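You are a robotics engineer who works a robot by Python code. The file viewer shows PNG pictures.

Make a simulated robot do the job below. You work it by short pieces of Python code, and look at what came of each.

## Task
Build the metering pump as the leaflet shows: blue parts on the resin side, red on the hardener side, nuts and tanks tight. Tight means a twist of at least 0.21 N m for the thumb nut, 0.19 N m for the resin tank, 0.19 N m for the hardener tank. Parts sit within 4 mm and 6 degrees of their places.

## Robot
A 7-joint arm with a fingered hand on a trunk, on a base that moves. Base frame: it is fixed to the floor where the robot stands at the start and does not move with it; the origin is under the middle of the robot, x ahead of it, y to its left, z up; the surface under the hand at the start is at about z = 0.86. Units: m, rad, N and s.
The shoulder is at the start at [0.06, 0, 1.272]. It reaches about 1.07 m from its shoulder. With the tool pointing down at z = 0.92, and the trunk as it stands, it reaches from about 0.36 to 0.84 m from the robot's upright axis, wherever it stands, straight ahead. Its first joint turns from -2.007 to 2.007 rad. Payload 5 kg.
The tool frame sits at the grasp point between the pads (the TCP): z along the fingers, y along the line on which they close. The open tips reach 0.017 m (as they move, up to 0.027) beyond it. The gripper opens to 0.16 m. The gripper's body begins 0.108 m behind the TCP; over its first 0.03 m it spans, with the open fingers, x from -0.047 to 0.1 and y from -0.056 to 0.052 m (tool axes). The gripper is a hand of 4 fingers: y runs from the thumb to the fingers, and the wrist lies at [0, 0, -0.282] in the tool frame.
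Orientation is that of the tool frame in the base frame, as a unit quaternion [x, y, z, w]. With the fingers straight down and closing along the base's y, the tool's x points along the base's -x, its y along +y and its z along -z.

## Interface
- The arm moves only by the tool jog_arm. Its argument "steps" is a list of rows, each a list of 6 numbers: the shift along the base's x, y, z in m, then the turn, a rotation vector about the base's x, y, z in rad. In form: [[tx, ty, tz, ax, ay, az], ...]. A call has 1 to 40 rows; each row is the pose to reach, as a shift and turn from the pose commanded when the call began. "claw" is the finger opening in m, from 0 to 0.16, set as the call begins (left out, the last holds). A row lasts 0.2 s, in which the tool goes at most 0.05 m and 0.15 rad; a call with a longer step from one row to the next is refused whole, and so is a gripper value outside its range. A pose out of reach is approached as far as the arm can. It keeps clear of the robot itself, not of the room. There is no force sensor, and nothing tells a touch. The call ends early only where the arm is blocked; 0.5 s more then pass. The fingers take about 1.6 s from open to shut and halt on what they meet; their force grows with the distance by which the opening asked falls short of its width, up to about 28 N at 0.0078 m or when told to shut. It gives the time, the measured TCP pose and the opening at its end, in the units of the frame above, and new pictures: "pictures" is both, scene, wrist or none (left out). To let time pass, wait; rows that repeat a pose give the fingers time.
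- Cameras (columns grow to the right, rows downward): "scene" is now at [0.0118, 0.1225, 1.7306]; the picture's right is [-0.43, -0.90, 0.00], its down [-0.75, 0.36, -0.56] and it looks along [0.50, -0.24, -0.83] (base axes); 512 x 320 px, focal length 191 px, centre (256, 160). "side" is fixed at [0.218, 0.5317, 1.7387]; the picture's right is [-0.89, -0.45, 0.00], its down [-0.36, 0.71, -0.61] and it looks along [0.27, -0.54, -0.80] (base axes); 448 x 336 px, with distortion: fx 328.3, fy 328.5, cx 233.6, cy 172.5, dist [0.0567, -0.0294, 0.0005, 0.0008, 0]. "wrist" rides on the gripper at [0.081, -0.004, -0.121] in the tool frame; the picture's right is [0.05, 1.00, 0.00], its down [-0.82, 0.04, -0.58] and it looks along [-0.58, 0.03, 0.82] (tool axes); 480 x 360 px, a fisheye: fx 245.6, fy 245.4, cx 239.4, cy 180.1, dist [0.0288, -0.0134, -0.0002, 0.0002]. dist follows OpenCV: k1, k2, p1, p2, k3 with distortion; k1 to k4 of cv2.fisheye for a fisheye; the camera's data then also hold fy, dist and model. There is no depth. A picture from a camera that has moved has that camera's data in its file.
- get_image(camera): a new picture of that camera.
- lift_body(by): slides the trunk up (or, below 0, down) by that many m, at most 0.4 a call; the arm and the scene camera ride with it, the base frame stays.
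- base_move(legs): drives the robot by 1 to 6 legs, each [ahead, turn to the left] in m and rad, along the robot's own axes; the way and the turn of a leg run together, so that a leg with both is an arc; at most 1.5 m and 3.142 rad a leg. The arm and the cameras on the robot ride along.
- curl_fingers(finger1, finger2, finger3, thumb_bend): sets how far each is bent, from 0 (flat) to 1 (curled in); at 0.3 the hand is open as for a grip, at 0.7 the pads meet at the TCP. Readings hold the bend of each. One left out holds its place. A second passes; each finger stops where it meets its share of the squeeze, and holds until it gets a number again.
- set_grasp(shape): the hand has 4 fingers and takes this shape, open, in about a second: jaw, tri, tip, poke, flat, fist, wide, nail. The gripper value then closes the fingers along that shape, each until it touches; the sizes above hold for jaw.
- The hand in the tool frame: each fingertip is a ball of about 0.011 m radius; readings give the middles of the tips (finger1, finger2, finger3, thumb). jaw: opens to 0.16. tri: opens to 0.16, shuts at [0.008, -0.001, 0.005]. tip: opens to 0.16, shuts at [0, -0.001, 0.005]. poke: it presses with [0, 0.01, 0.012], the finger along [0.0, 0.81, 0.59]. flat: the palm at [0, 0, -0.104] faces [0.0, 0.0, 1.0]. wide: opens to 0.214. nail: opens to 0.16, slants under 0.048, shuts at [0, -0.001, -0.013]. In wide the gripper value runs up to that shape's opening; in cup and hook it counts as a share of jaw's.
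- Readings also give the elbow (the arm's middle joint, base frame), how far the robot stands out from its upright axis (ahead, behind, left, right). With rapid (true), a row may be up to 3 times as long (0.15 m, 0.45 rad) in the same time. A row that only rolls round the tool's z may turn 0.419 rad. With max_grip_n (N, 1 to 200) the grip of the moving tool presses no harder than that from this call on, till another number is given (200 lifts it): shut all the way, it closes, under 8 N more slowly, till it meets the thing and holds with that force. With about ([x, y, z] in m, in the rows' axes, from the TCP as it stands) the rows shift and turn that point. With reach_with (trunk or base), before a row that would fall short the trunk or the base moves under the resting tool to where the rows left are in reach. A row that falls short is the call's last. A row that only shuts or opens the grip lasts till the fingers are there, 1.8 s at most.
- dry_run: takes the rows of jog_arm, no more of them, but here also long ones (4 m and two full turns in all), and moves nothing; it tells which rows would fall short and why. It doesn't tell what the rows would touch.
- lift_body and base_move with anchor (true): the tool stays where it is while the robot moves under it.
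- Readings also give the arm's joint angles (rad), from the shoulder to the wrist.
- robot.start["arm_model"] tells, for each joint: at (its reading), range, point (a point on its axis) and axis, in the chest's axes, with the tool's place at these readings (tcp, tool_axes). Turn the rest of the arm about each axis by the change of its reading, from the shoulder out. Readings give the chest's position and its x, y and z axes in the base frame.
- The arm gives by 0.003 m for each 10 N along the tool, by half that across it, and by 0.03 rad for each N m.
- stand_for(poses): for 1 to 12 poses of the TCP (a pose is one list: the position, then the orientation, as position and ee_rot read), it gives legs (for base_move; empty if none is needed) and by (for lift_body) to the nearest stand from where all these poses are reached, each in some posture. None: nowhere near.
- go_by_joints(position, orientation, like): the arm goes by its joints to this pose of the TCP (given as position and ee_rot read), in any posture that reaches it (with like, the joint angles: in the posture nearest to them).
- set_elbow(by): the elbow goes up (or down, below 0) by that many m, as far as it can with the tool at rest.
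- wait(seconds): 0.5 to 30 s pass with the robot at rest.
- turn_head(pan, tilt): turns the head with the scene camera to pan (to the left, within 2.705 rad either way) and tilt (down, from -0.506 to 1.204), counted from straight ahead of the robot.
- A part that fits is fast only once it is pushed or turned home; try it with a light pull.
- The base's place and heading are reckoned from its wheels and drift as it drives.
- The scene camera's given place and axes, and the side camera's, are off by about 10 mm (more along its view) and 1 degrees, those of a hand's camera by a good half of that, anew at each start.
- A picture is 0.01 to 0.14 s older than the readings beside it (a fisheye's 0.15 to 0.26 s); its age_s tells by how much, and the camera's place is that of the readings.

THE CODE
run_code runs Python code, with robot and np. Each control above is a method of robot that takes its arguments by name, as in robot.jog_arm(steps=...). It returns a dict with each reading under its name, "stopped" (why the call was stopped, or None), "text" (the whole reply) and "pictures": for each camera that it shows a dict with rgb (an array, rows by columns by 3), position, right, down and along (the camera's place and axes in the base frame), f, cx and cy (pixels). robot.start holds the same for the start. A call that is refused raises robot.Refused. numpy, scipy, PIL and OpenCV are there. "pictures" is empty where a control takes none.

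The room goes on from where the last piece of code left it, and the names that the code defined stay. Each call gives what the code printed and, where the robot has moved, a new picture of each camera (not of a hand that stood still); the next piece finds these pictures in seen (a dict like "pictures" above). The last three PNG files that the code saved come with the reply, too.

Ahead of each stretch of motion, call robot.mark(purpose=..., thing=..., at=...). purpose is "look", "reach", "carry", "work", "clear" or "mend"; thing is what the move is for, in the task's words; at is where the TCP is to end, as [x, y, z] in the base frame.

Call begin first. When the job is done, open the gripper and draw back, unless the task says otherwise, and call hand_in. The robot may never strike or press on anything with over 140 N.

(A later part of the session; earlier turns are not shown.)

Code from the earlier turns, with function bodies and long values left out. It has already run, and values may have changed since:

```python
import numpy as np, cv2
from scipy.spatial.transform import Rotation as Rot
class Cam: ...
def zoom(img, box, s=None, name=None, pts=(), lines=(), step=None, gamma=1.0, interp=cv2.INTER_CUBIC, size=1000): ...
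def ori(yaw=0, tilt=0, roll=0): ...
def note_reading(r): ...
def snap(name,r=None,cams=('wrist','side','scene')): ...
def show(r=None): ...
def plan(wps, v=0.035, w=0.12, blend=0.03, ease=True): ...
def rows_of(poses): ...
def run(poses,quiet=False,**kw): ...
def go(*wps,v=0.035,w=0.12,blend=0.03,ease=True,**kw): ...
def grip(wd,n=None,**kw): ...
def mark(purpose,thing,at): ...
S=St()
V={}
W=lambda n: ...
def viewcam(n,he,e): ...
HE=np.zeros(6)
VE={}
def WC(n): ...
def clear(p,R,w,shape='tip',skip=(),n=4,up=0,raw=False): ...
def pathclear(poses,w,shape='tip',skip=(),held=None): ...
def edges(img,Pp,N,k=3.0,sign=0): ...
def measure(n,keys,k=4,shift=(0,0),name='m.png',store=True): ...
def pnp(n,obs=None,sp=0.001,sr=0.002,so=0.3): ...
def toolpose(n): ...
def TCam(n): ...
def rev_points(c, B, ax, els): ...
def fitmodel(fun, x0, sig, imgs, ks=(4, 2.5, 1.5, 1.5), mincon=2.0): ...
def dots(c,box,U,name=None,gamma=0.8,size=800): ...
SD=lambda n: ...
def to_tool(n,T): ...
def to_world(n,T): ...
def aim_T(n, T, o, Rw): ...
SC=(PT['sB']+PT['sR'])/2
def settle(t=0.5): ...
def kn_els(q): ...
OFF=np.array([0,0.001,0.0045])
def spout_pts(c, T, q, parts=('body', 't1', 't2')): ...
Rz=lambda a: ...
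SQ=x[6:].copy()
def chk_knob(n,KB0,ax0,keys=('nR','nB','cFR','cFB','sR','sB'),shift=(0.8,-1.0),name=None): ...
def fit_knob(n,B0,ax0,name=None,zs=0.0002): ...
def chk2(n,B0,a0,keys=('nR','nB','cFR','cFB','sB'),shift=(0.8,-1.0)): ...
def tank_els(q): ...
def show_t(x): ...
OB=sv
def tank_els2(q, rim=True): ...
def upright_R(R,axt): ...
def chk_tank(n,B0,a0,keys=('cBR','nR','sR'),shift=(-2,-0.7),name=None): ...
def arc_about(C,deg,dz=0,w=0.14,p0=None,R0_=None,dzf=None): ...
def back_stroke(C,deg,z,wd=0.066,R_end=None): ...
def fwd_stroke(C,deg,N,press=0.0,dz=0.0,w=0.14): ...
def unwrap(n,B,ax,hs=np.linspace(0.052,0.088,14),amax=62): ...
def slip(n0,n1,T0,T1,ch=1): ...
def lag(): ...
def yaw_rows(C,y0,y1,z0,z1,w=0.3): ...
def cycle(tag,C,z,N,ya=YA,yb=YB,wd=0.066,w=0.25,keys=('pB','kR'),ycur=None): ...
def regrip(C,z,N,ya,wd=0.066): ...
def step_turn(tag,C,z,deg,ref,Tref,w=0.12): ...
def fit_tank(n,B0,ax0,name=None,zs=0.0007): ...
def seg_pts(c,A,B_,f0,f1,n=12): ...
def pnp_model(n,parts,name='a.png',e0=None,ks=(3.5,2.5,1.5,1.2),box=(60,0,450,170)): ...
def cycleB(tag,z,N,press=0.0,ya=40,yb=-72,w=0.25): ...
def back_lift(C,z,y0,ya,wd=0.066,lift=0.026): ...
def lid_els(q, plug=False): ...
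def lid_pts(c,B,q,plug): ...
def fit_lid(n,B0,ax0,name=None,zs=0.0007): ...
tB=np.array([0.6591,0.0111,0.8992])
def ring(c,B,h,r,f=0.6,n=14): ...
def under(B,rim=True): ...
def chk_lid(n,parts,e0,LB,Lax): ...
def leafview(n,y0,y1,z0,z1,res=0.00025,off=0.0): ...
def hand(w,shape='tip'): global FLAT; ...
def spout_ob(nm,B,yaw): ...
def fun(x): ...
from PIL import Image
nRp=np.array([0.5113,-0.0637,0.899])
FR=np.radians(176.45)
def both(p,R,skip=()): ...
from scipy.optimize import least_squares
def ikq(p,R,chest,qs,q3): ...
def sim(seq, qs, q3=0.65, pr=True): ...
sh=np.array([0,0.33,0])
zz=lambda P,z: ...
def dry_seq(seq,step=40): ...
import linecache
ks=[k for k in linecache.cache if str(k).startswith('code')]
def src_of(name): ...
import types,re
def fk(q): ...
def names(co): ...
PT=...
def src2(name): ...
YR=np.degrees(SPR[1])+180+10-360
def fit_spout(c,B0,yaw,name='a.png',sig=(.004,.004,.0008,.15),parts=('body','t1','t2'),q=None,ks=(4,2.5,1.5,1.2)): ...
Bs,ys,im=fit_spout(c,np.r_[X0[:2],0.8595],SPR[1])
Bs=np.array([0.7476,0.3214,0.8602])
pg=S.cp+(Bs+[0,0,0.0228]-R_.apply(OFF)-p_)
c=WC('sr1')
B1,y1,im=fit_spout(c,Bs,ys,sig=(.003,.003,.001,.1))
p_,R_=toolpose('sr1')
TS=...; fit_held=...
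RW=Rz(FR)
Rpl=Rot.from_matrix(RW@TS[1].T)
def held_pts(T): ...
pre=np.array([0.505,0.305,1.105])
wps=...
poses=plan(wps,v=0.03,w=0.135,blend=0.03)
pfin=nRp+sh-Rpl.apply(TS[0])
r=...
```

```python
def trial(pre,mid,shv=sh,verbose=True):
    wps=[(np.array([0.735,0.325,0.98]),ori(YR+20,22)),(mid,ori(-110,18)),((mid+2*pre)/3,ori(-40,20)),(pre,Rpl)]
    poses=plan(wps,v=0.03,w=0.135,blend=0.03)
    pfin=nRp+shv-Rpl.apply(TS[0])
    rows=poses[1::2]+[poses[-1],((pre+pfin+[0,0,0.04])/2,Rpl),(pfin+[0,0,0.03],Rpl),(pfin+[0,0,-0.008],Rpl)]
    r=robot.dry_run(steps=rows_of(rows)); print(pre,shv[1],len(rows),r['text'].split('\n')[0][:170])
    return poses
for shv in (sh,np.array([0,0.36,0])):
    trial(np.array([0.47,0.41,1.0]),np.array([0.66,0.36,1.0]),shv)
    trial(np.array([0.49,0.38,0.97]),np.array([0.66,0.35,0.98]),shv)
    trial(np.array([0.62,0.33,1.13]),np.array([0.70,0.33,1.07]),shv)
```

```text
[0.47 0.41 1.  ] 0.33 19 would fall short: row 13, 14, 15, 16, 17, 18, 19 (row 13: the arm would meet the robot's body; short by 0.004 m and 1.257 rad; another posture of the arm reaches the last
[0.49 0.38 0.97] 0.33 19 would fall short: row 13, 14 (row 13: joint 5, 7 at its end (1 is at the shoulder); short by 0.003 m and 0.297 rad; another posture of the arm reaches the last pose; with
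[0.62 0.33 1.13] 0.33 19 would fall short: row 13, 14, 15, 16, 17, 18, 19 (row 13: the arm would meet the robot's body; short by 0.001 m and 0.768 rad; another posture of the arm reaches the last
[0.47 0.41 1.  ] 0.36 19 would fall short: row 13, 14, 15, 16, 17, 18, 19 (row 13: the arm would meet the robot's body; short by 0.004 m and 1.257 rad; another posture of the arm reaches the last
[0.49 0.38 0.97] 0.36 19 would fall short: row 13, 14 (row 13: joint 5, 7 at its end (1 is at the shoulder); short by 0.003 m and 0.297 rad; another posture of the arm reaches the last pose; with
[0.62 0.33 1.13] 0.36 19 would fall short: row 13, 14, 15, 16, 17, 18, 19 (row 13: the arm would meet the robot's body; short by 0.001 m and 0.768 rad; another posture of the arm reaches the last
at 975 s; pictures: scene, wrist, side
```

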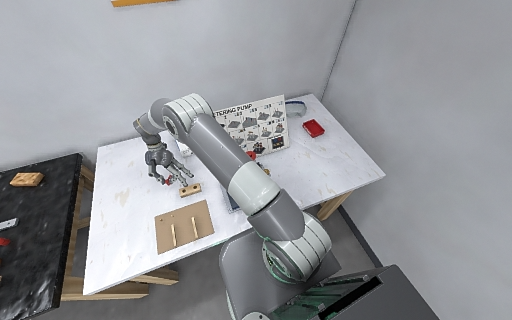

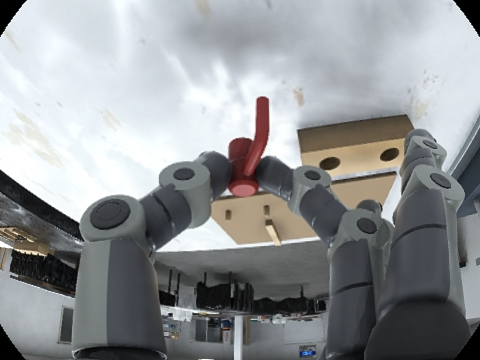

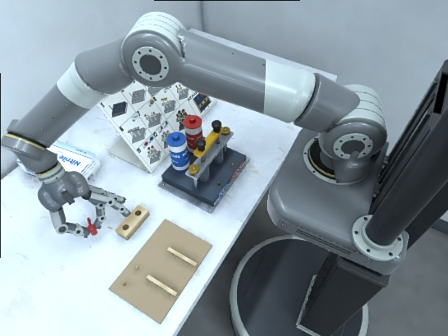

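```python
print(src2('rows_of'))
_rows_of=rows_of
def rows_of(poses):
    rows=np.array(_rows_of(poses),float); prev=np.zeros(3)
    for r in rows:
        a=np.linalg.norm(r[3:])
        if a>1e-6:
            c=[r[3:]*(1+k*2*np.pi/a) for k in (0,-1,1)]; r[3:]=min(c,key=lambda v:np.linalg.norm(v-prev))
        prev=r[3:].copy()
    return rows.tolist()
for shv in (sh,):
    trial(np.array([0.47,0.41,1.0]),np.array([0.66,0.36,1.0]),shv)
    trial(np.array([0.505,0.305,1.105]),np.array([0.66,0.32,1.07]),shv)
    trial(np.array([0.62,0.33,1.13]),np.array([0.70,0.33,1.07]),shv)
```

```text
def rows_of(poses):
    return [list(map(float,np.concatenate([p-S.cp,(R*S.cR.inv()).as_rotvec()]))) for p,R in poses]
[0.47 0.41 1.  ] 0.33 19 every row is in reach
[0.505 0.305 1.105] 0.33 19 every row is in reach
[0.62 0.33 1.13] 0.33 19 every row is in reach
at 975 s; pictures: scene, wrist, side
```

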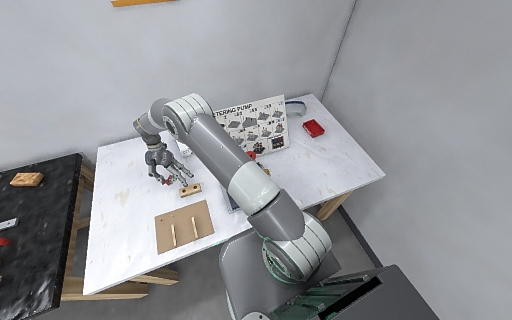

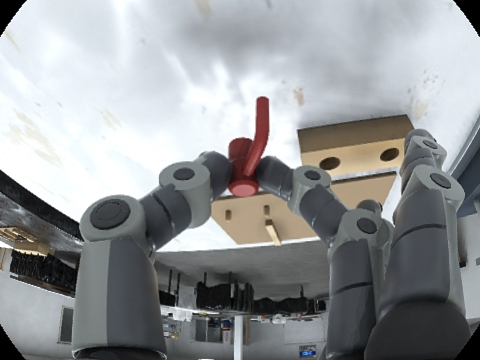

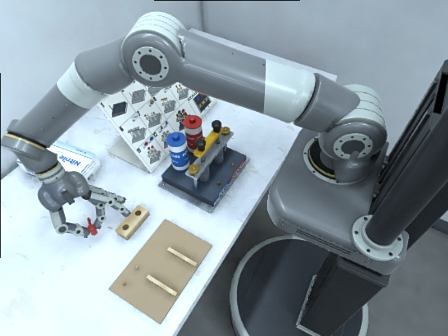

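```python
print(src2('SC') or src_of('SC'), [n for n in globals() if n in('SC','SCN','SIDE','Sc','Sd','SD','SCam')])
pc=V['sr3']['pics']['scene']; cs=Cam(pc)
zoom(cs,(290,130,420,290),7,'a.png',gamma=0.7)
for z in (0.86,): print('table corner',cs.atz((385.5,175.5),z))
```

```text
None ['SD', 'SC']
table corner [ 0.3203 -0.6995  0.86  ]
at 975 s; pictures: a.png
```

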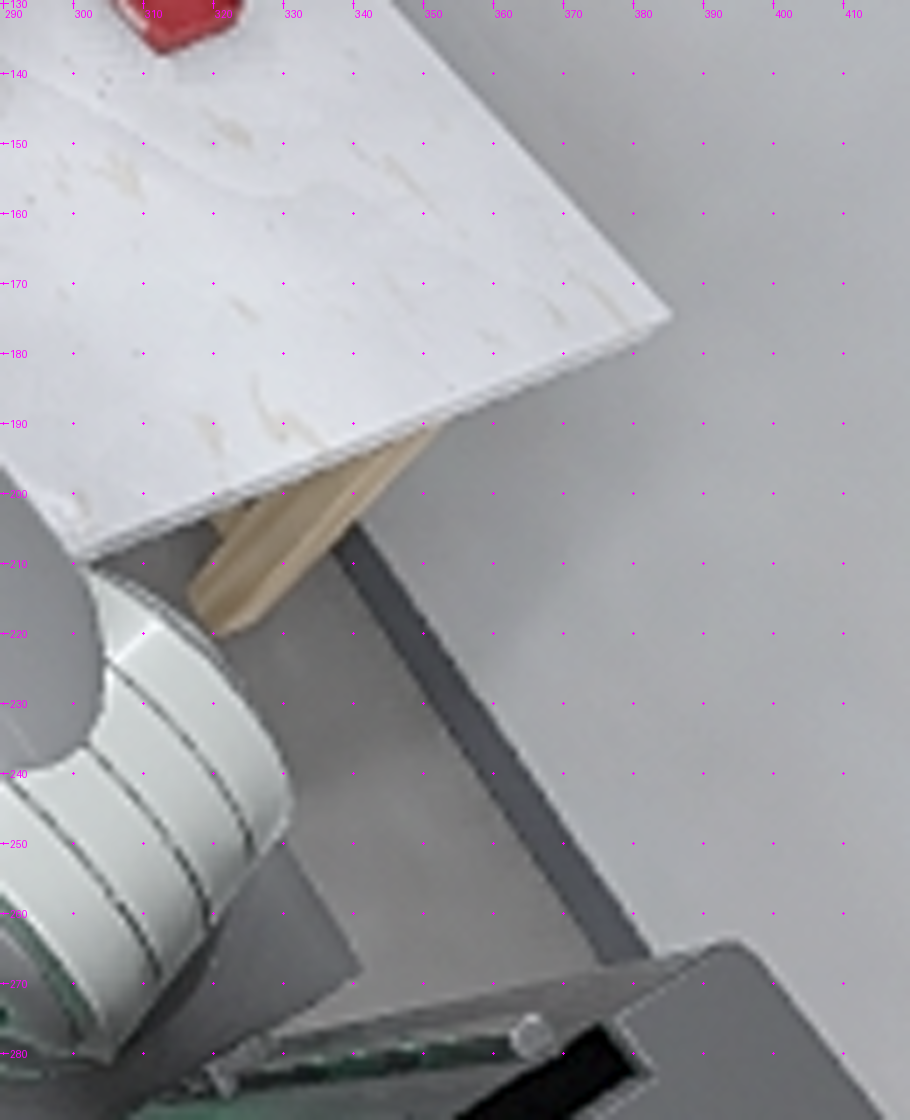

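```python
print(type(SC),type(SD))
for nm,uv,z in [('leg near corner',(320.8,220.3),0),('leg back',(316.3,214.5),0),('leg right',(325,218.8),0),('wall foot',(375,267),0),('wall foot2',(337,207.5),0),('edge',(300,208.5),0.86),('corner',(385.5,174.3),0.86)]:
    print(nm,cs.atz(uv,z).round(3))
P=np.array([PT['cFR'],PT['cFB'],[0.6541,-0.0727,1.045],[0.795,-0.563,0.888],[0.7275,-0.3581,0.8615]]); print(cs.proj(P))
zoom(cs,(205,90,335,215),8,'a.png',pts=cs.proj(P))
```

```text
<class 'numpy.ndarray'> <class 'function'>
leg near corner [ 0.378 -0.624  0.   ]
leg back [ 0.439 -0.619  0.   ]
leg right [ 0.372 -0.667  0.   ]
wall foot [-0.111 -0.792  0.   ]
wall foot2 [ 0.41  -0.833  0.   ]
edge [ 0.362 -0.199  0.86 ]
corner [ 0.326 -0.705  0.86 ]
[[274.0251 188.4332]
 [232.3549 204.0065]
 [248.9664 149.1932]
 [312.6103 120.9454]
 [289.1107 142.3979]]
at 975 s; pictures: a.png
```

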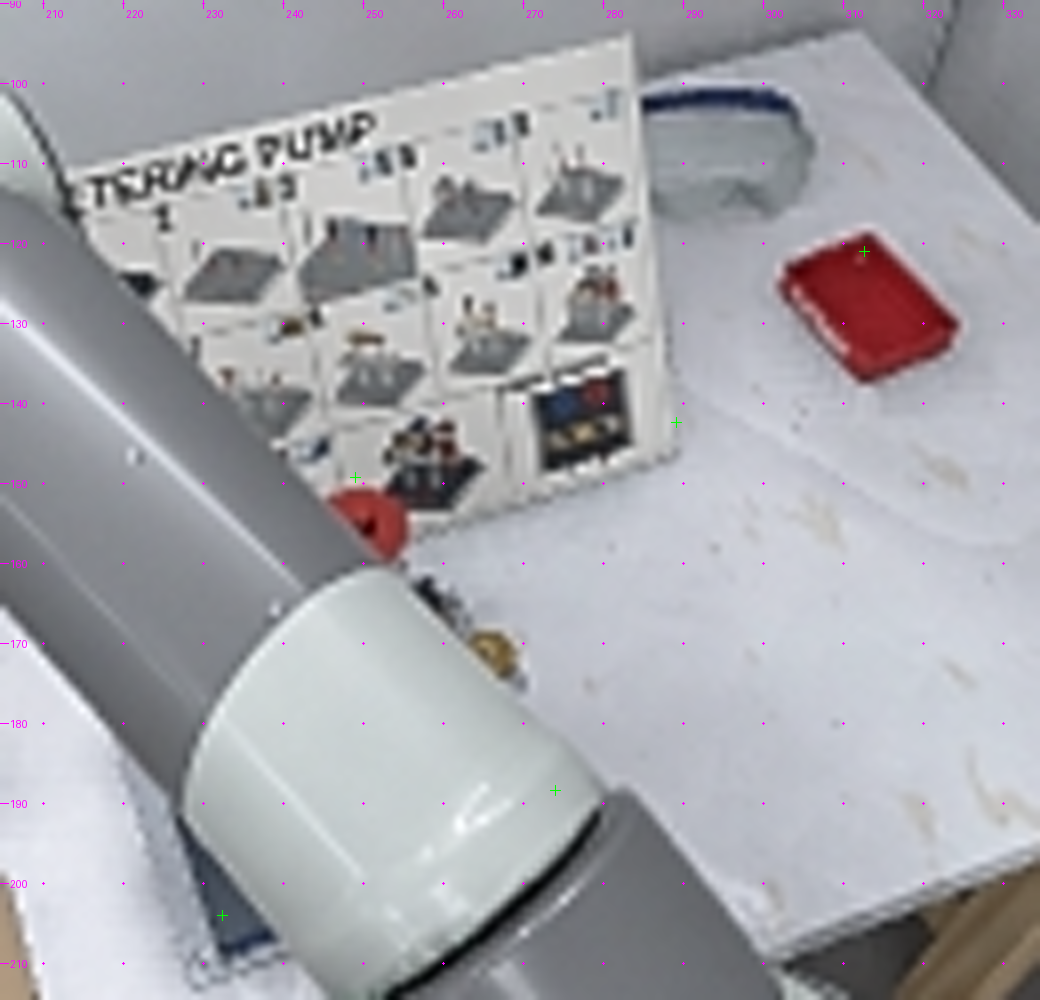

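```python
print(SC)
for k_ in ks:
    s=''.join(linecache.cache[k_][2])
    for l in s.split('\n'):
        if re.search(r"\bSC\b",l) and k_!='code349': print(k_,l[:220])
P=np.array([PT['cFB'],[0.6541,-0.0727,1.0275],[0.7275,-0.3581,0.8615],[0.5616,-0.1128,1.0]])
U=np.array([[232.6,207.6],[249.9,155.2],[289.3,147.2],[266.0,171.3]])
s=least_squares(lambda e:np.r_[e[:3]/0.01,e[3:]/0.02,((cs.moved(e).proj(P)-U)/0.5).ravel()],np.zeros(6),x_scale=0.01); print(s.x,s.fun[6:]*0.5)
c2=cs.moved(s.x)
for nm,uv,z in [('leg near corner',(320.8,220.3),0),('leg back',(316.3,214.5),0),('leg right',(325,218.8),0),('wall foot',(375,267),0),('wall foot2',(337,207.5),0),('edge',(300,208.5),0.86),('corner',(385.5,174.3),0.86)]:
    print(nm,c2.atz(uv,z).round(3))
```

```text
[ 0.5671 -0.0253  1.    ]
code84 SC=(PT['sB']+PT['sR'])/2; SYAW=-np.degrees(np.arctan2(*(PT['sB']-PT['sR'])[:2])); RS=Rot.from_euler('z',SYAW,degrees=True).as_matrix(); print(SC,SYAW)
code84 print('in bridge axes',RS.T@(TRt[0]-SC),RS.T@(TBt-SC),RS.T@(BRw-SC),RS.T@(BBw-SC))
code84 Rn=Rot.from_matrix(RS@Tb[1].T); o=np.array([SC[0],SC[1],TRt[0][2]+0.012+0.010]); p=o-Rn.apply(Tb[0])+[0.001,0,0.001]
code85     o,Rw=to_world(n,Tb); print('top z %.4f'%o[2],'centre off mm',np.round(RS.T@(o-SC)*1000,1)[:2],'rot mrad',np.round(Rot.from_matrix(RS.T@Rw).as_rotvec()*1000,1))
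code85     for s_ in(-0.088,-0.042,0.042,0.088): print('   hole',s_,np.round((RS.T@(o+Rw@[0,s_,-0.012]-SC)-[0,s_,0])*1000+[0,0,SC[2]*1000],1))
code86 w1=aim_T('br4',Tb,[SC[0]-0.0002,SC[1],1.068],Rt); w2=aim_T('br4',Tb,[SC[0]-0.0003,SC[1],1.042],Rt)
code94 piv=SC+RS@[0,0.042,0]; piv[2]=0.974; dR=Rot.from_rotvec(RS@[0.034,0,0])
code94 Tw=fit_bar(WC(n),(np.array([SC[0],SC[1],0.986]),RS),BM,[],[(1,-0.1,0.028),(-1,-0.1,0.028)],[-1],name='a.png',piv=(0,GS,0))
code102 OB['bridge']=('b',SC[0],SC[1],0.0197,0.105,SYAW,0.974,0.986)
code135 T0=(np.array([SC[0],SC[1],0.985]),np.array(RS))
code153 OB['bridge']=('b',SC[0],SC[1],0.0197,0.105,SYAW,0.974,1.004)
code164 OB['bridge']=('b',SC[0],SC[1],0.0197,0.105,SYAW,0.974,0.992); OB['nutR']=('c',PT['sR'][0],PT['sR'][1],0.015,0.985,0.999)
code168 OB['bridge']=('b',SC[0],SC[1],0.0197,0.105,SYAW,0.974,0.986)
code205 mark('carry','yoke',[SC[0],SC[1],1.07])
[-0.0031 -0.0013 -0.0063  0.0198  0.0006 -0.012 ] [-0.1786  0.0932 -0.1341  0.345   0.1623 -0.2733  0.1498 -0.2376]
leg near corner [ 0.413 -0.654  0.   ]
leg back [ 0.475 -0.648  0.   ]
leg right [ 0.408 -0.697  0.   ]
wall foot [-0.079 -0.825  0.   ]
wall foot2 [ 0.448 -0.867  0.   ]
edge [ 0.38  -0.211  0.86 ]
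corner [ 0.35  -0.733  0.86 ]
at 975 s; pictures: none, as the robot has not moved
```

```python
shv=np.array([-0.02,0.336,0])
pre=np.array([0.455,0.345,1.03])
poses=trial(pre,np.array([0.65,0.335,1.01]),shv); print(pathclear(poses,0.016,'hold',held=held_pts(TS)))
print('after the drive',clear(pre-shv,Rpl,0.016,'hold'))
r=robot.dry_run(steps=rows_of(poses))
if 'every row' in r['text']:
    mark('carry','red spout',nRp-Rpl.apply(TS[0]))
    run(poses)
```

```text
[0.455 0.345 1.03 ] 0.336 19 every row is in reach
block/f1_tip@0 37 table/held@0 42 gloves/cam@0 64 card/f3_tip@0 93 bat2/held@18 115 of 30 rows
after the drive yoke/th_tip 64 bridge/th_tip 66 knobR/th 70 knobBt/th_tip 72
t=981.4 stop None p [0.4527 0.3446 1.0286] err mm [-2.3 -0.4 -1.4] rot err mrad [ 5.1  2.5 -5.9] w 0.0132 bend [0.15, 0.67, 0.28, 0.67]
   tips [[0.0302, 0.1083, -0.0024], [0.0003, 0.0165, 0.006], [-0.0302, 0.0944, 0.0037], [0.0002, -0.0183, 0.0046]] J [-0.649, 0.346, 0.562, 2.424, -1.398, 0.59, 0.456] chest [0.1565, 0.001, 1.2747]
at 981 s; pictures: scene, wrist, side
```

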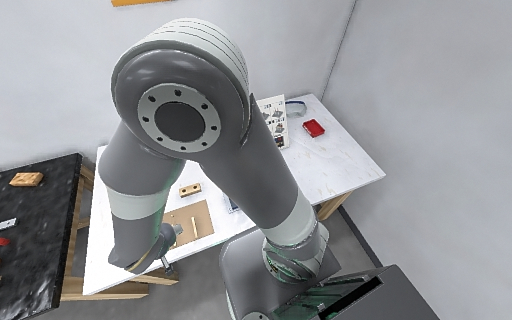

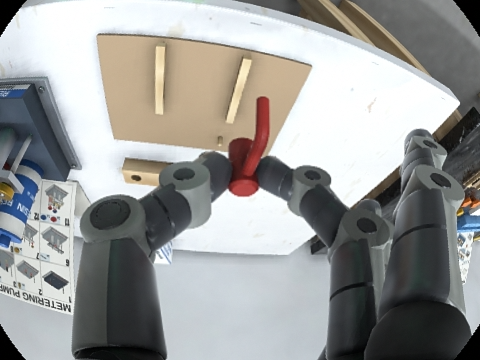

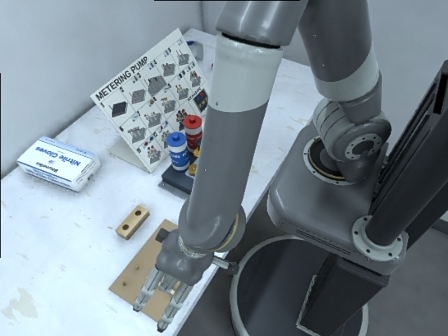

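```python
x0b=np.array(S.r['robot x, y, heading']); print(x0b)
r=robot.base_move(legs=[[0,1.63],[-0.336,0],[0,-1.63]]); note_reading(r); print(r['stopped'],r['robot x, y, heading'],r['position'])
x1b=np.array(r['robot x, y, heading'])
dRb=Rot.from_euler('z',x1b[2]-x0b[2])
S.cp=np.r_[x1b[:2],0]+dRb.apply(S.cp-np.r_[x0b[:2],0]); S.cR=dRb*S.cR
settle(); show(); snap('sr4')
Image.fromarray(W('sr4').rgb).resize((960,720),Image.LANCZOS).save('b.png')
```

```text
[0.1577 0.0012 0.001 ]
None [0.1819, -0.3282, 0.002] [0.479, 0.0158, 1.0282]
t=991.9 stop None p [0.4788 0.0156 1.0282] err mm [-0.1 -0.3 -1.8] rot err mrad [ 5.   4.5 -6.9] w 0.0131 bend [0.15, 0.67, 0.28, 0.67]
   tips [[0.0302, 0.1083, -0.0024], [0.0001, 0.0164, 0.0063], [-0.0302, 0.0944, 0.0037], [0.0002, -0.0176, 0.0032]] J [-0.649, 0.346, 0.562, 2.426, -1.398, 0.59, 0.457] chest [0.1856, -0.3294, 1.2747]
at 992 s; pictures: scene, wrist, side, b.png
```

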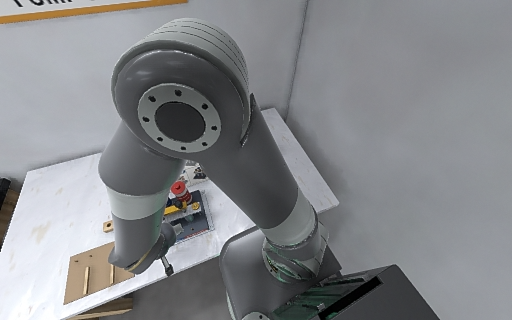

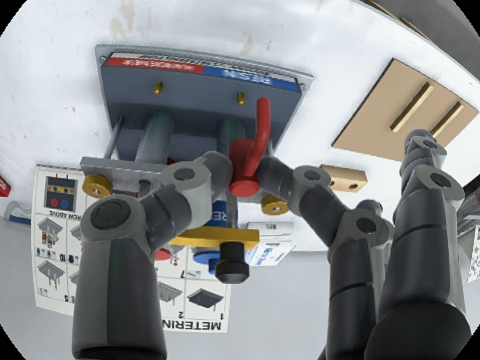

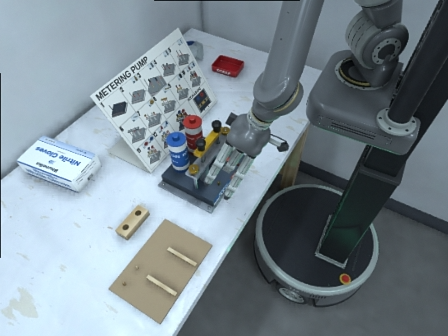

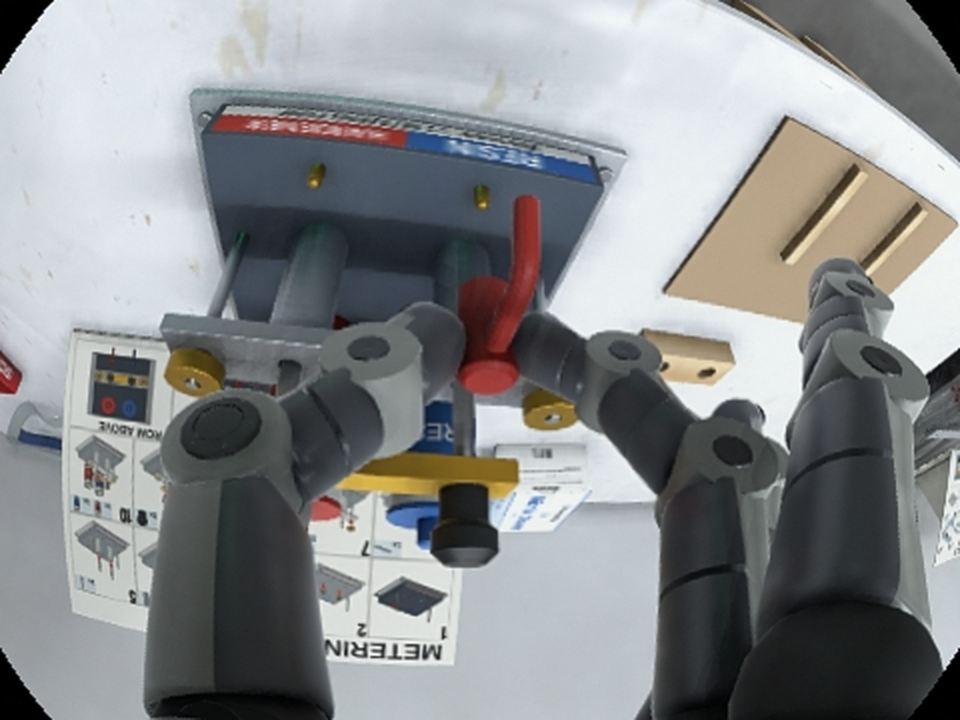

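```python
PT['sR']=np.array([OB['studR'][1],OB['studR'][2],SC[2]]); PT['sB']=np.array([OB['studB'][1],OB['studB'][2],SC[2]]); PT['kR']=np.array([0.5645,-0.0661,1.0712]); PT['kB_']=np.array([0.5694,0.0167,1.0712])
obs={'nR':(157.5,91),'nB':(241,101.5),'cFR':(101.5,66.5),'cFB':(301.5,92.5),'sR':(95.5,191),'sB':(276,210)}
pnp('sr4',obs,sp=0.015,sr=0.015,so=0.8)
o=measure('sr4',['nR','nB','cFR','cFB','sR','sB'],k=2.5,name='a.png')
pnp('sr4',o,sp=0.015,sr=0.015)
zoom(WC('sr4'),(70,35,330,235),5,'b.png',gamma=0.7,pts=WC('sr4').proj(np.array([PT[k] for k in obs])),step=0)
```

```text
pnp sr4 e [  0.9  -4.2   1.4  -7.   13.8 -15.8] sd [ 1.4  1.4  1.   7.6 11.9  8.4] res {'nR': [-0.4, 0.1], 'nB': [-0.1, 0.6], 'cFR': [-0.9, -0.6], 'cFB': [0.4, 0.6], 'sR': [0.6, -0.2], 'sB': [0.1, -0.7]}
  true tcp [0.481  0.0105 1.0304] true-cmd mm [ 2.2 -5.4  0.4] rot mrad [ -2.6  17.3 -21.5]
nR [156.8  91. ] d [-0.3 -0.1] r 0.0015 res 0.07 con 39
nB [241.1 102. ] d [ 0.2 -0.1] r 0.0013 res 0.05 con 44
cFR [99.4 64.7] d [-1.2 -1.2] r 0.0000 res 0.09 con 23
cFB [302.1  93.4] d [0.2 0.3] r 0.0000 res 0.11 con 28
sR [ 96.1 189.4] d [-0.  -1.4] r 0.0001 res 0.41 con 33
sB [277.4 207.8] d [ 1.3 -1.6] r 0.0017 res 0.20 con 39
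pnp sr4 e [ 1.2 -6.9  1.8  8.8 13.  -1.2] sd [0.8 0.9 0.6 5.2 7.3 4.7] res {'nR': [0.5, -0.6], 'nB': [0.2, -0.4], 'cFR': [0.6, 0.1], 'cFB': [-0.4, -0.6], 'sR': [-0.1, 1.7], 'sB': [-0.7, 0.6]}
  true tcp [0.4813 0.0078 1.0308] true-cmd mm [ 2.4 -8.1  0.8] rot mrad [13.2 16.6 -6.9]
at 992 s; pictures: a.png, b.png
```

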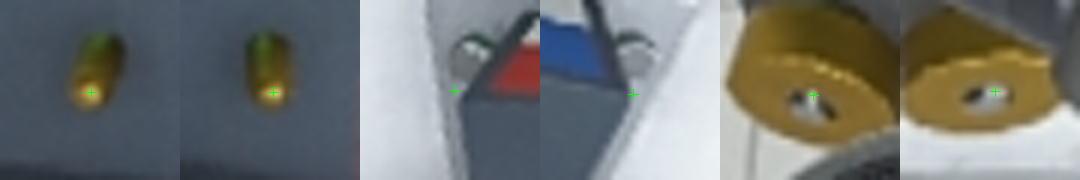

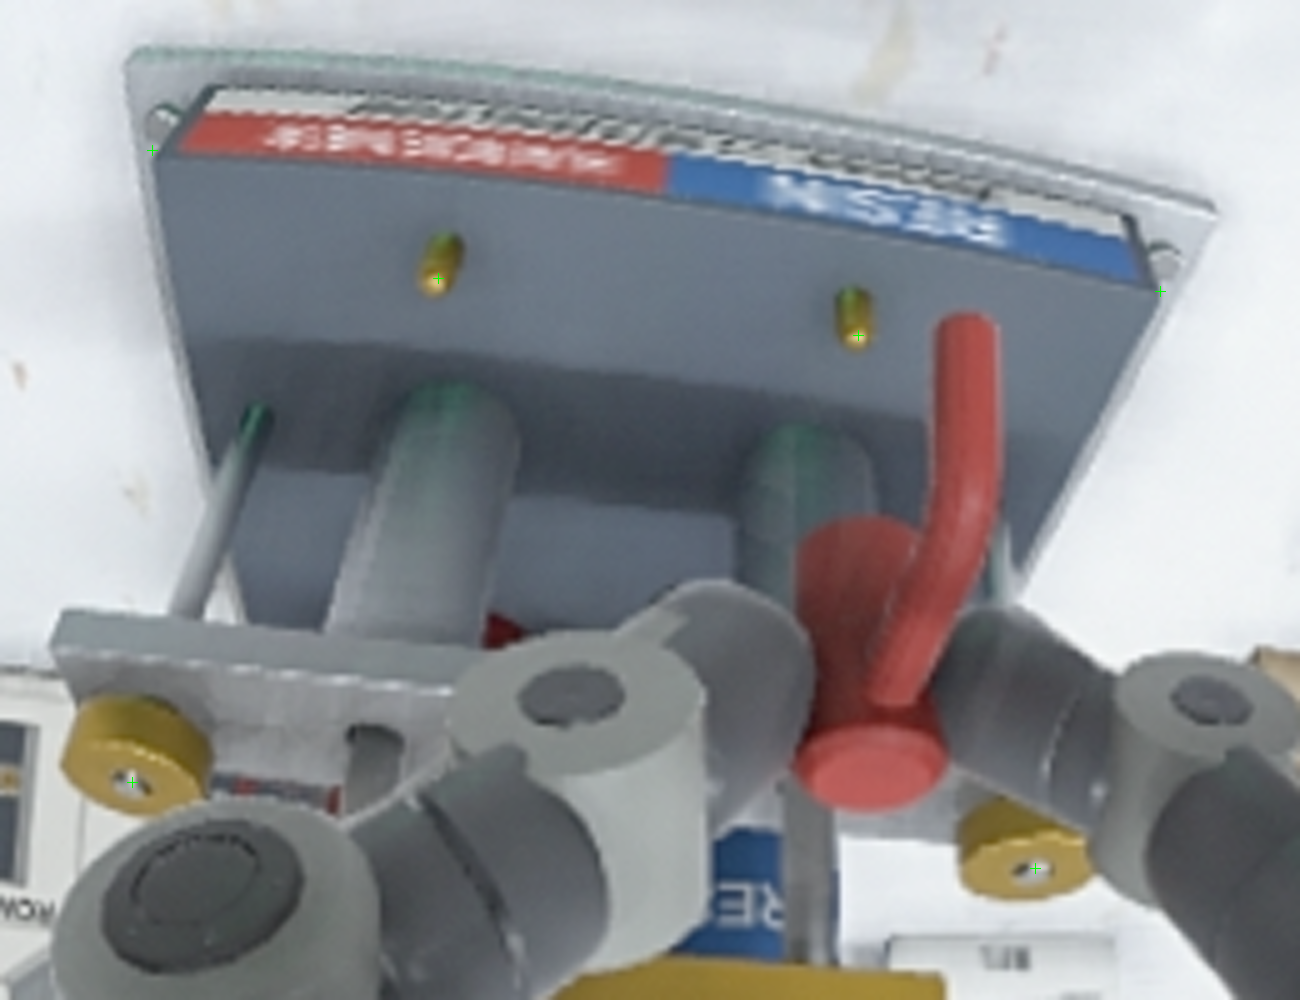

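```python
UP=np.array([0,0,1.]); NR_=0.0034
def pnp2(n,parts,obs=None,e0=None,sig=(.008,.008,.0015,.004,.004,.02),ks=(2.5,1.5,1.2),name='a.png',box=(70,25,330,235),prior=None):
    e=np.zeros(6) if e0 is None else np.array(e0,float); pr=np.zeros(6) if prior is None else np.array(prior,float); sig=np.array(sig); im=W(n).rgb
    def fun(e):
        c=viewcam(n,HE,e); o=[f(c) for f in parts]; return np.vstack([a for a,b in o]),np.vstack([b for a,b in o])
    for k in ks:
        U,N=fun(e); d,mx=edges(im,U,N,k); w=np.minimum(mx/8,1)*(mx>2); E=U+N*d[:,None]
        def f(y):
            r=[((fun(y)[0]-E)*N).sum(1)*w/0.6,(y-pr)/sig]
            if obs: r.append(((viewcam(n,HE,y).proj(np.array([PT[k_] for k_ in obs]))-np.array(list(obs.values())))/0.5).ravel())
            return np.concatenate(r)
        s=least_squares(f,e,x_scale=0.002,loss='cauchy',f_scale=1.2); e=s.x
    sd=np.sqrt(np.diag(np.linalg.pinv(s.jac.T@s.jac))); VE[n]=e
    c=WC(n); res=[]; i=0
    for f_ in parts:
        m=len(f_(c)[0]); res.append(round(float(np.median(abs(s.fun[i:i+m]))*0.6),2)); i+=m
    p,R=toolpose(n); print('pnp',n,np.round(e*1000,1),'sd',np.round(sd*1000,1),'res',res); print('  true tcp',p.round(4),'true-cmd',np.round((p-V[n]['cp'])*1000,1),'rot',np.round((R*V[n]['cR'].inv()).as_rotvec()*1000,1))
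    if name: dots(c,box,fun(e)[0],name,size=1300,gamma=0.7)
    return e
z0=lambda P,z=0.899:np.array([P[0],P[1],z])
pF=lambda a,b:(lambda c:seg_pts(c,PT['cFR'],PT['cFB'],a,b,16)); pRt=lambda a,b:(lambda c:seg_pts(c,PT['cFR'],PT['cBR'],a,b,10)); pLt=lambda a,b:(lambda c:seg_pts(c,PT['cFB'],PT['cBB'],a,b,10))
nip=lambda k:(lambda c:rev_points(c,z0(PT[k]),UP,[('side',0.001,0.009,NR_)]))
stud=lambda k,h0,h1:(lambda c:rev_points(c,z0(PT[k]),UP,[('side',h0,h1,0.003)]))
partsA=[pF(0.03,0.97),pRt(0.02,0.4),pLt(0.02,0.3),nip('nR'),nip('nB'),stud('sR',0.01,0.065)]
e=pnp2('sr4',partsA,obs={'sR':(96.0,190.8),'sB':(276,209.3)},e0=[0.001,-0.0055,0.001,0,0.005,-0.008])
TS=fit_held('sr4',TS,name='b.png')
```

```text
pnp sr4 [-0.1 -4.6 -0.2 -3.8  0.4 -2.3] sd [0.6 0.6 0.4 3.3 3.9 3.5] res [0.33, 0.09, 0.22, 0.41, 0.33, 1.09]
  true tcp [0.48   0.0101 1.0288] true-cmd [ 1.2 -5.8 -1.2] rot [ 0.6  4.  -7.9]
held: bottom [0.0081 0.0013 0.0248] pinch [-0.0003  0.0023  0.0037] change [-0.5  0.2  0.2 11.9 -1.  -1.1] sd [0.3 0.1 0.6 5.4 8.9 3.5] res 0.32
at 992 s; pictures: a.png, b.png
```

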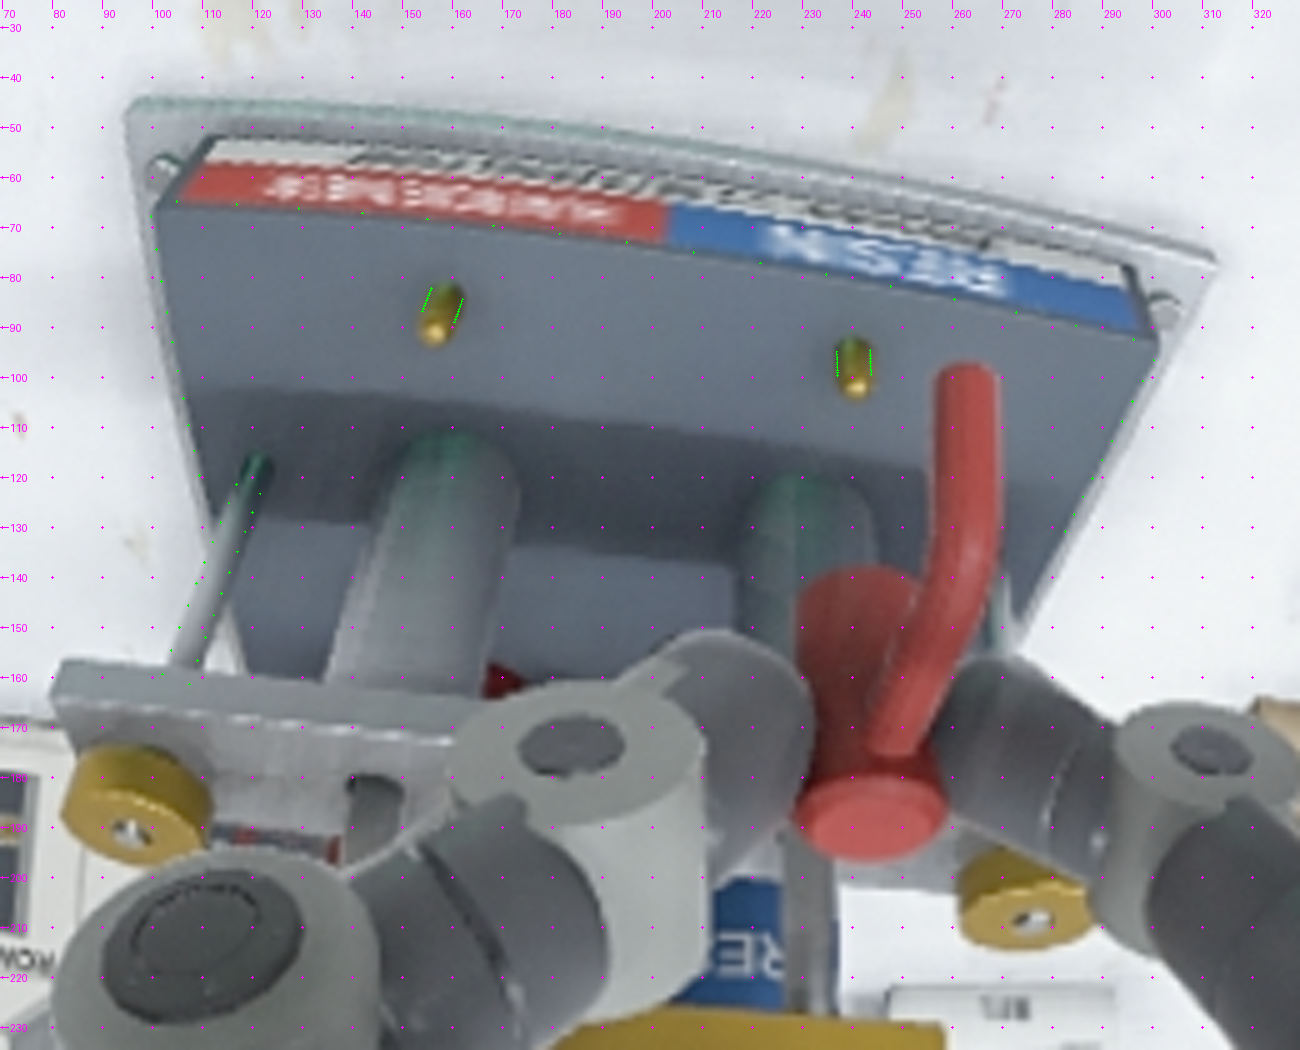

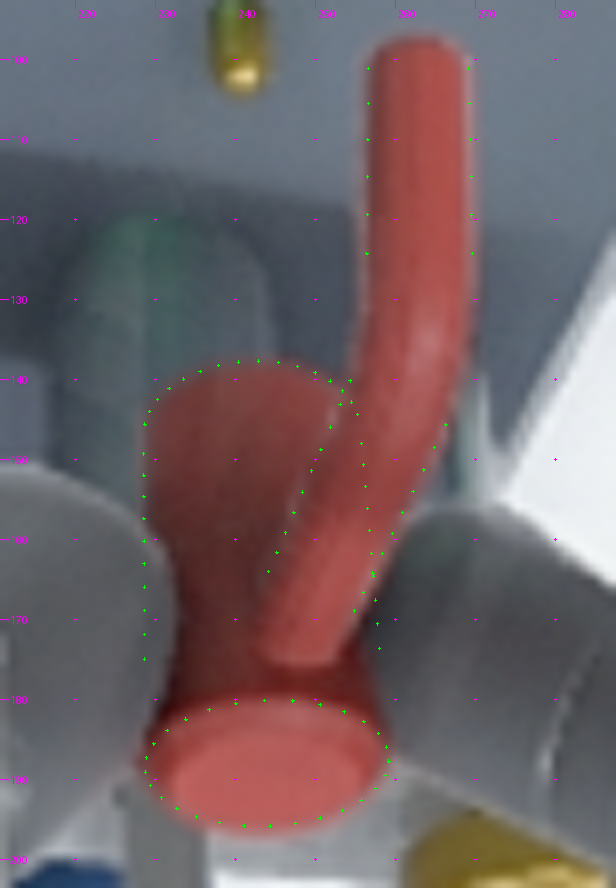

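```python
ph,Rh=aim_T('sr4',TS,z0(PT['nR'],0.9215),RW)
wps=[(ph+[-0.014,0.012,0.04],Rh),(ph,Rh)]
poses=plan(wps,v=0.022,w=0.1,blend=0.02); dd=toolpose('sr4')[0]-S.cp
print(ph,pathclear([(p+dd,R) for p,R in poses],0.016,'hold',held=held_pts(TS)))
r=robot.dry_run(steps=rows_of(poses+[(ph+[0,0,-0.031],Rh)])); print(r['text'][:150])
if 'every row' in r['text']:
    run(poses); settle(); snap('sr5')
    Image.fromarray(W('sr5').rgb).resize((960,720),Image.LANCZOS).save('b.png')
```

```text
[ 0.5089 -0.0606  0.9487] nipR/held@7 4 plate/held@7 18 bridge/f3_tip@7 19 barB/f3_tip@7 21 barR/th_tip@7 25 of 8 rows
would fall short: row 6 (row 6: joint 4 at its end (1 is at the shoulder); short by 0.02 m and 0.0 rad; another posture of the arm reaches the last po
at 992 s; pictures: scene, wrist, side
```

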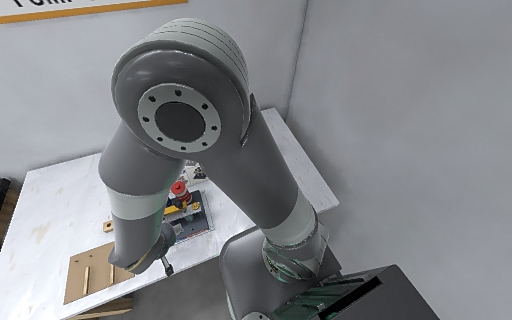

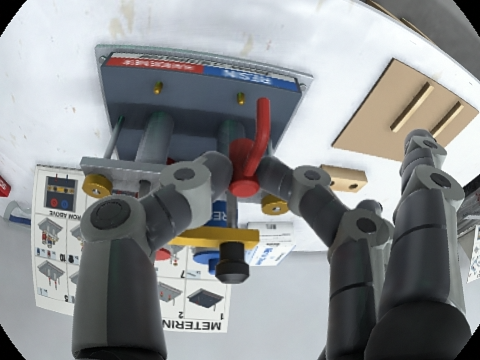

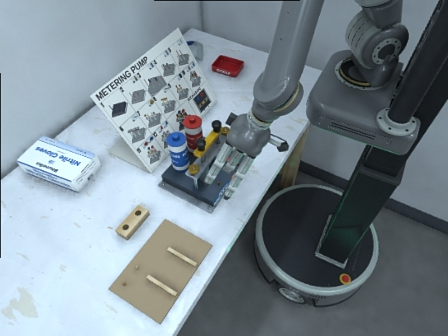

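```python
pb=S.p.copy()
r=robot.lift_body(by=0.06,anchor=True); note_reading(r); print(r['stopped'],np.round((S.p-pb)*1000,1),r['chest position']); show()
wps=[(ph+[-0.014,0.022,0.03],Rh),(ph,Rh)]
poses=plan(wps,v=0.022,w=0.1,blend=0.02)
print(ph,pathclear([(p+dd,R) for p,R in poses],0.016,'hold',held=held_pts(TS)))
r=robot.dry_run(steps=rows_of(poses+[(ph+[0,0,-0.031],Rh)])); print(r['text'][:150])
if 'every row' in r['text'] and np.linalg.norm(S.p-pb)<0.004:
    run(poses); settle(); snap('sr5')
    Image.fromarray(W('sr5').rgb).resize((960,720),Image.LANCZOS).save('b.png')
```

```text
None [ 0.   0.2 -0.4] [0.1852, -0.329, 1.3352]
t=993.6 stop None p [0.4788 0.0158 1.0278] err mm [-0.1 -0.1 -2.2] rot err mrad [ 5.   4.5 -6.9] w 0.013 bend [0.22, 0.67, 0.28, 0.67]
   tips [[0.03, 0.1002, 0.0025], [0.0001, 0.0164, 0.0063], [-0.0302, 0.0944, 0.0037], [0.0002, -0.0176, 0.0032]] J [-0.742, 0.522, 0.457, 2.419, -1.747, 0.593, 0.801] chest [0.1852, -0.329, 1.3352]
[ 0.5089 -0.0606  0.9487] nipR/held@7 4 plate/held@7 18 bridge/f3_tip@7 19 barB/f3_tip@7 21 barR/th_tip@7 25 of 8 rows
every row is in reach
fingertips at the last pose, as now bent (base frame): [[0.468, 0.034, 0.908], [0.509, -0.045, 0.912], [0.525, 0.036, 0.928], [0
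t=995.6 stop None p [ 0.5114 -0.0609  0.9482] err mm [ 2.5 -0.3 -0.5] rot err mrad [ 0.6  2.  -5.9] w 0.013 bend [0.28, 0.67, 0.28, 0.67]
   tips [[0.0302, 0.0937, 0.0046], [0.0001, 0.0164, 0.0063], [-0.0302, 0.0944, 0.0037], [0.0002, -0.0176, 0.0032]] J [-0.581, 0.754, 0.375, 2.508, -2.466, 0.716, 1.232] chest [0.1851, -0.3291, 1.3352]
at 996 s; pictures: scene, wrist, side, b.png
```

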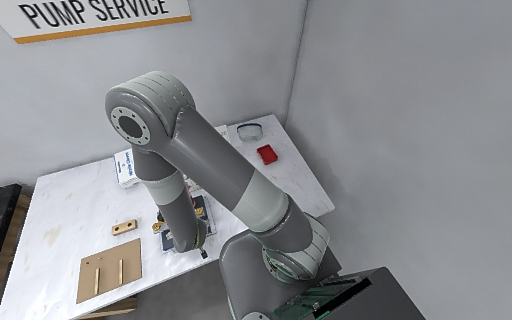

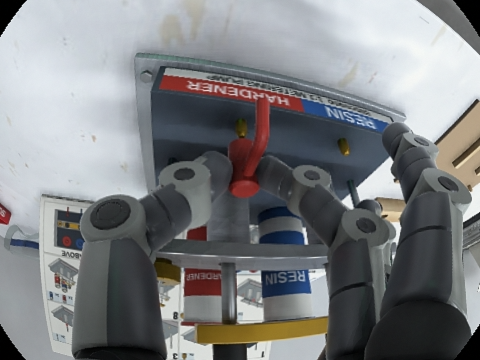

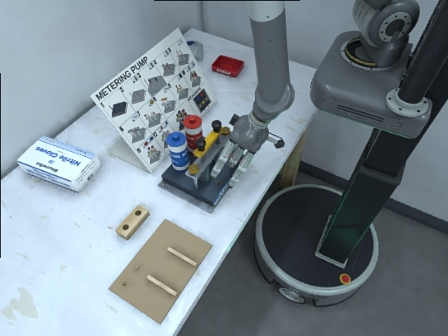

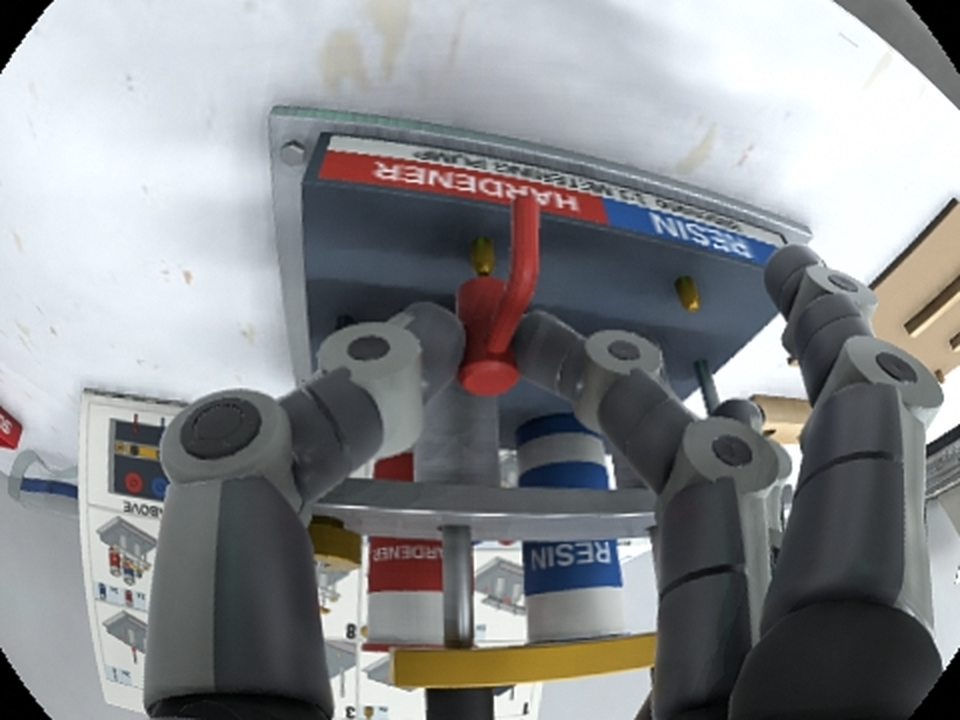

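```python
RSm=Rz(np.radians(-3.55))
br=lambda z,y0,y1:(lambda c:seg_pts(c,np.r_[SC[:2],z]+RSm@[-0.0197,y0,0],np.r_[SC[:2],z]+RSm@[-0.0197,y1,0],0,1,12))
rodR=lambda c:rev_points(c,np.array([0.5645,-0.0664,0.986]),UP,[('side',0.008,0.033,0.005)])
tkB=lambda c:rev_points(c,np.r_[tB[:2],0.899],UP,[('side',0.085,0.11,0.0273)])
partsR=[pF(0.03,0.42),pF(0.5,0.85),pRt(0.02,0.4),nip('nR'),nip('nB'),br(0.974,-0.08,0.01),br(0.986,-0.08,0.01),rodR,tkB]
e=pnp2('sr5',partsR,e0=VE['sr4'],prior=VE['sr4'],sig=(.002,.002,.0012,.004,.004,.005),box=(120,40,420,345))
TS=fit_held('sr5',TS,name=None,sig=(.0007,.0005,.0007,.02,.02,.02))
o,Rw=to_world('sr5',TS); print('bottom - nipple',((o-PT['nR'])*1000).round(1),'axis',Rw[:,2].round(3),'yaw',np.degrees(np.arctan2(Rw[1,0],Rw[0,0])))
c=WC('sr5'); U=np.vstack([nip('nR')(c)[0],c.proj(np.array([PT['nR']])),rev_points(c,z0(PT['nR']),UP,[('near',0,NR_)])[0],spout_pts(c,(o,Rw),SQ)[0]])
dots(c,(215,105,275,165),U,'b.png',gamma=0.6,size=1000)
```

```text
pnp sr5 [-1.1 -5.6  2.4  9.7 -3.3 -3.5] sd [0.3 0.1 0.2 1.6 6.1 1.6] res [0.09, 1.13, 0.08, 0.43, 0.46, 0.45, 0.23, 0.36, 0.33]
  true tcp [ 0.5108 -0.0665  0.9505] true-cmd [ 1.9 -5.9  1.8] rot [ 10.6  -1.  -10.3]
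held: bottom [0.0081 0.001  0.0243] pinch [-0.      0.0021  0.003 ] change [  0.   -0.3  -0.5   2.7 -10.    4. ] sd [0.3 0.2 0.5 6.  7.2 2.9] res 0.34
bottom - nipple [ 0.7 -0.2 12.6] axis [-0.015 -0.01   1.   ] yaw 176.00899120242028
at 996 s; pictures: a.png, b.png
```

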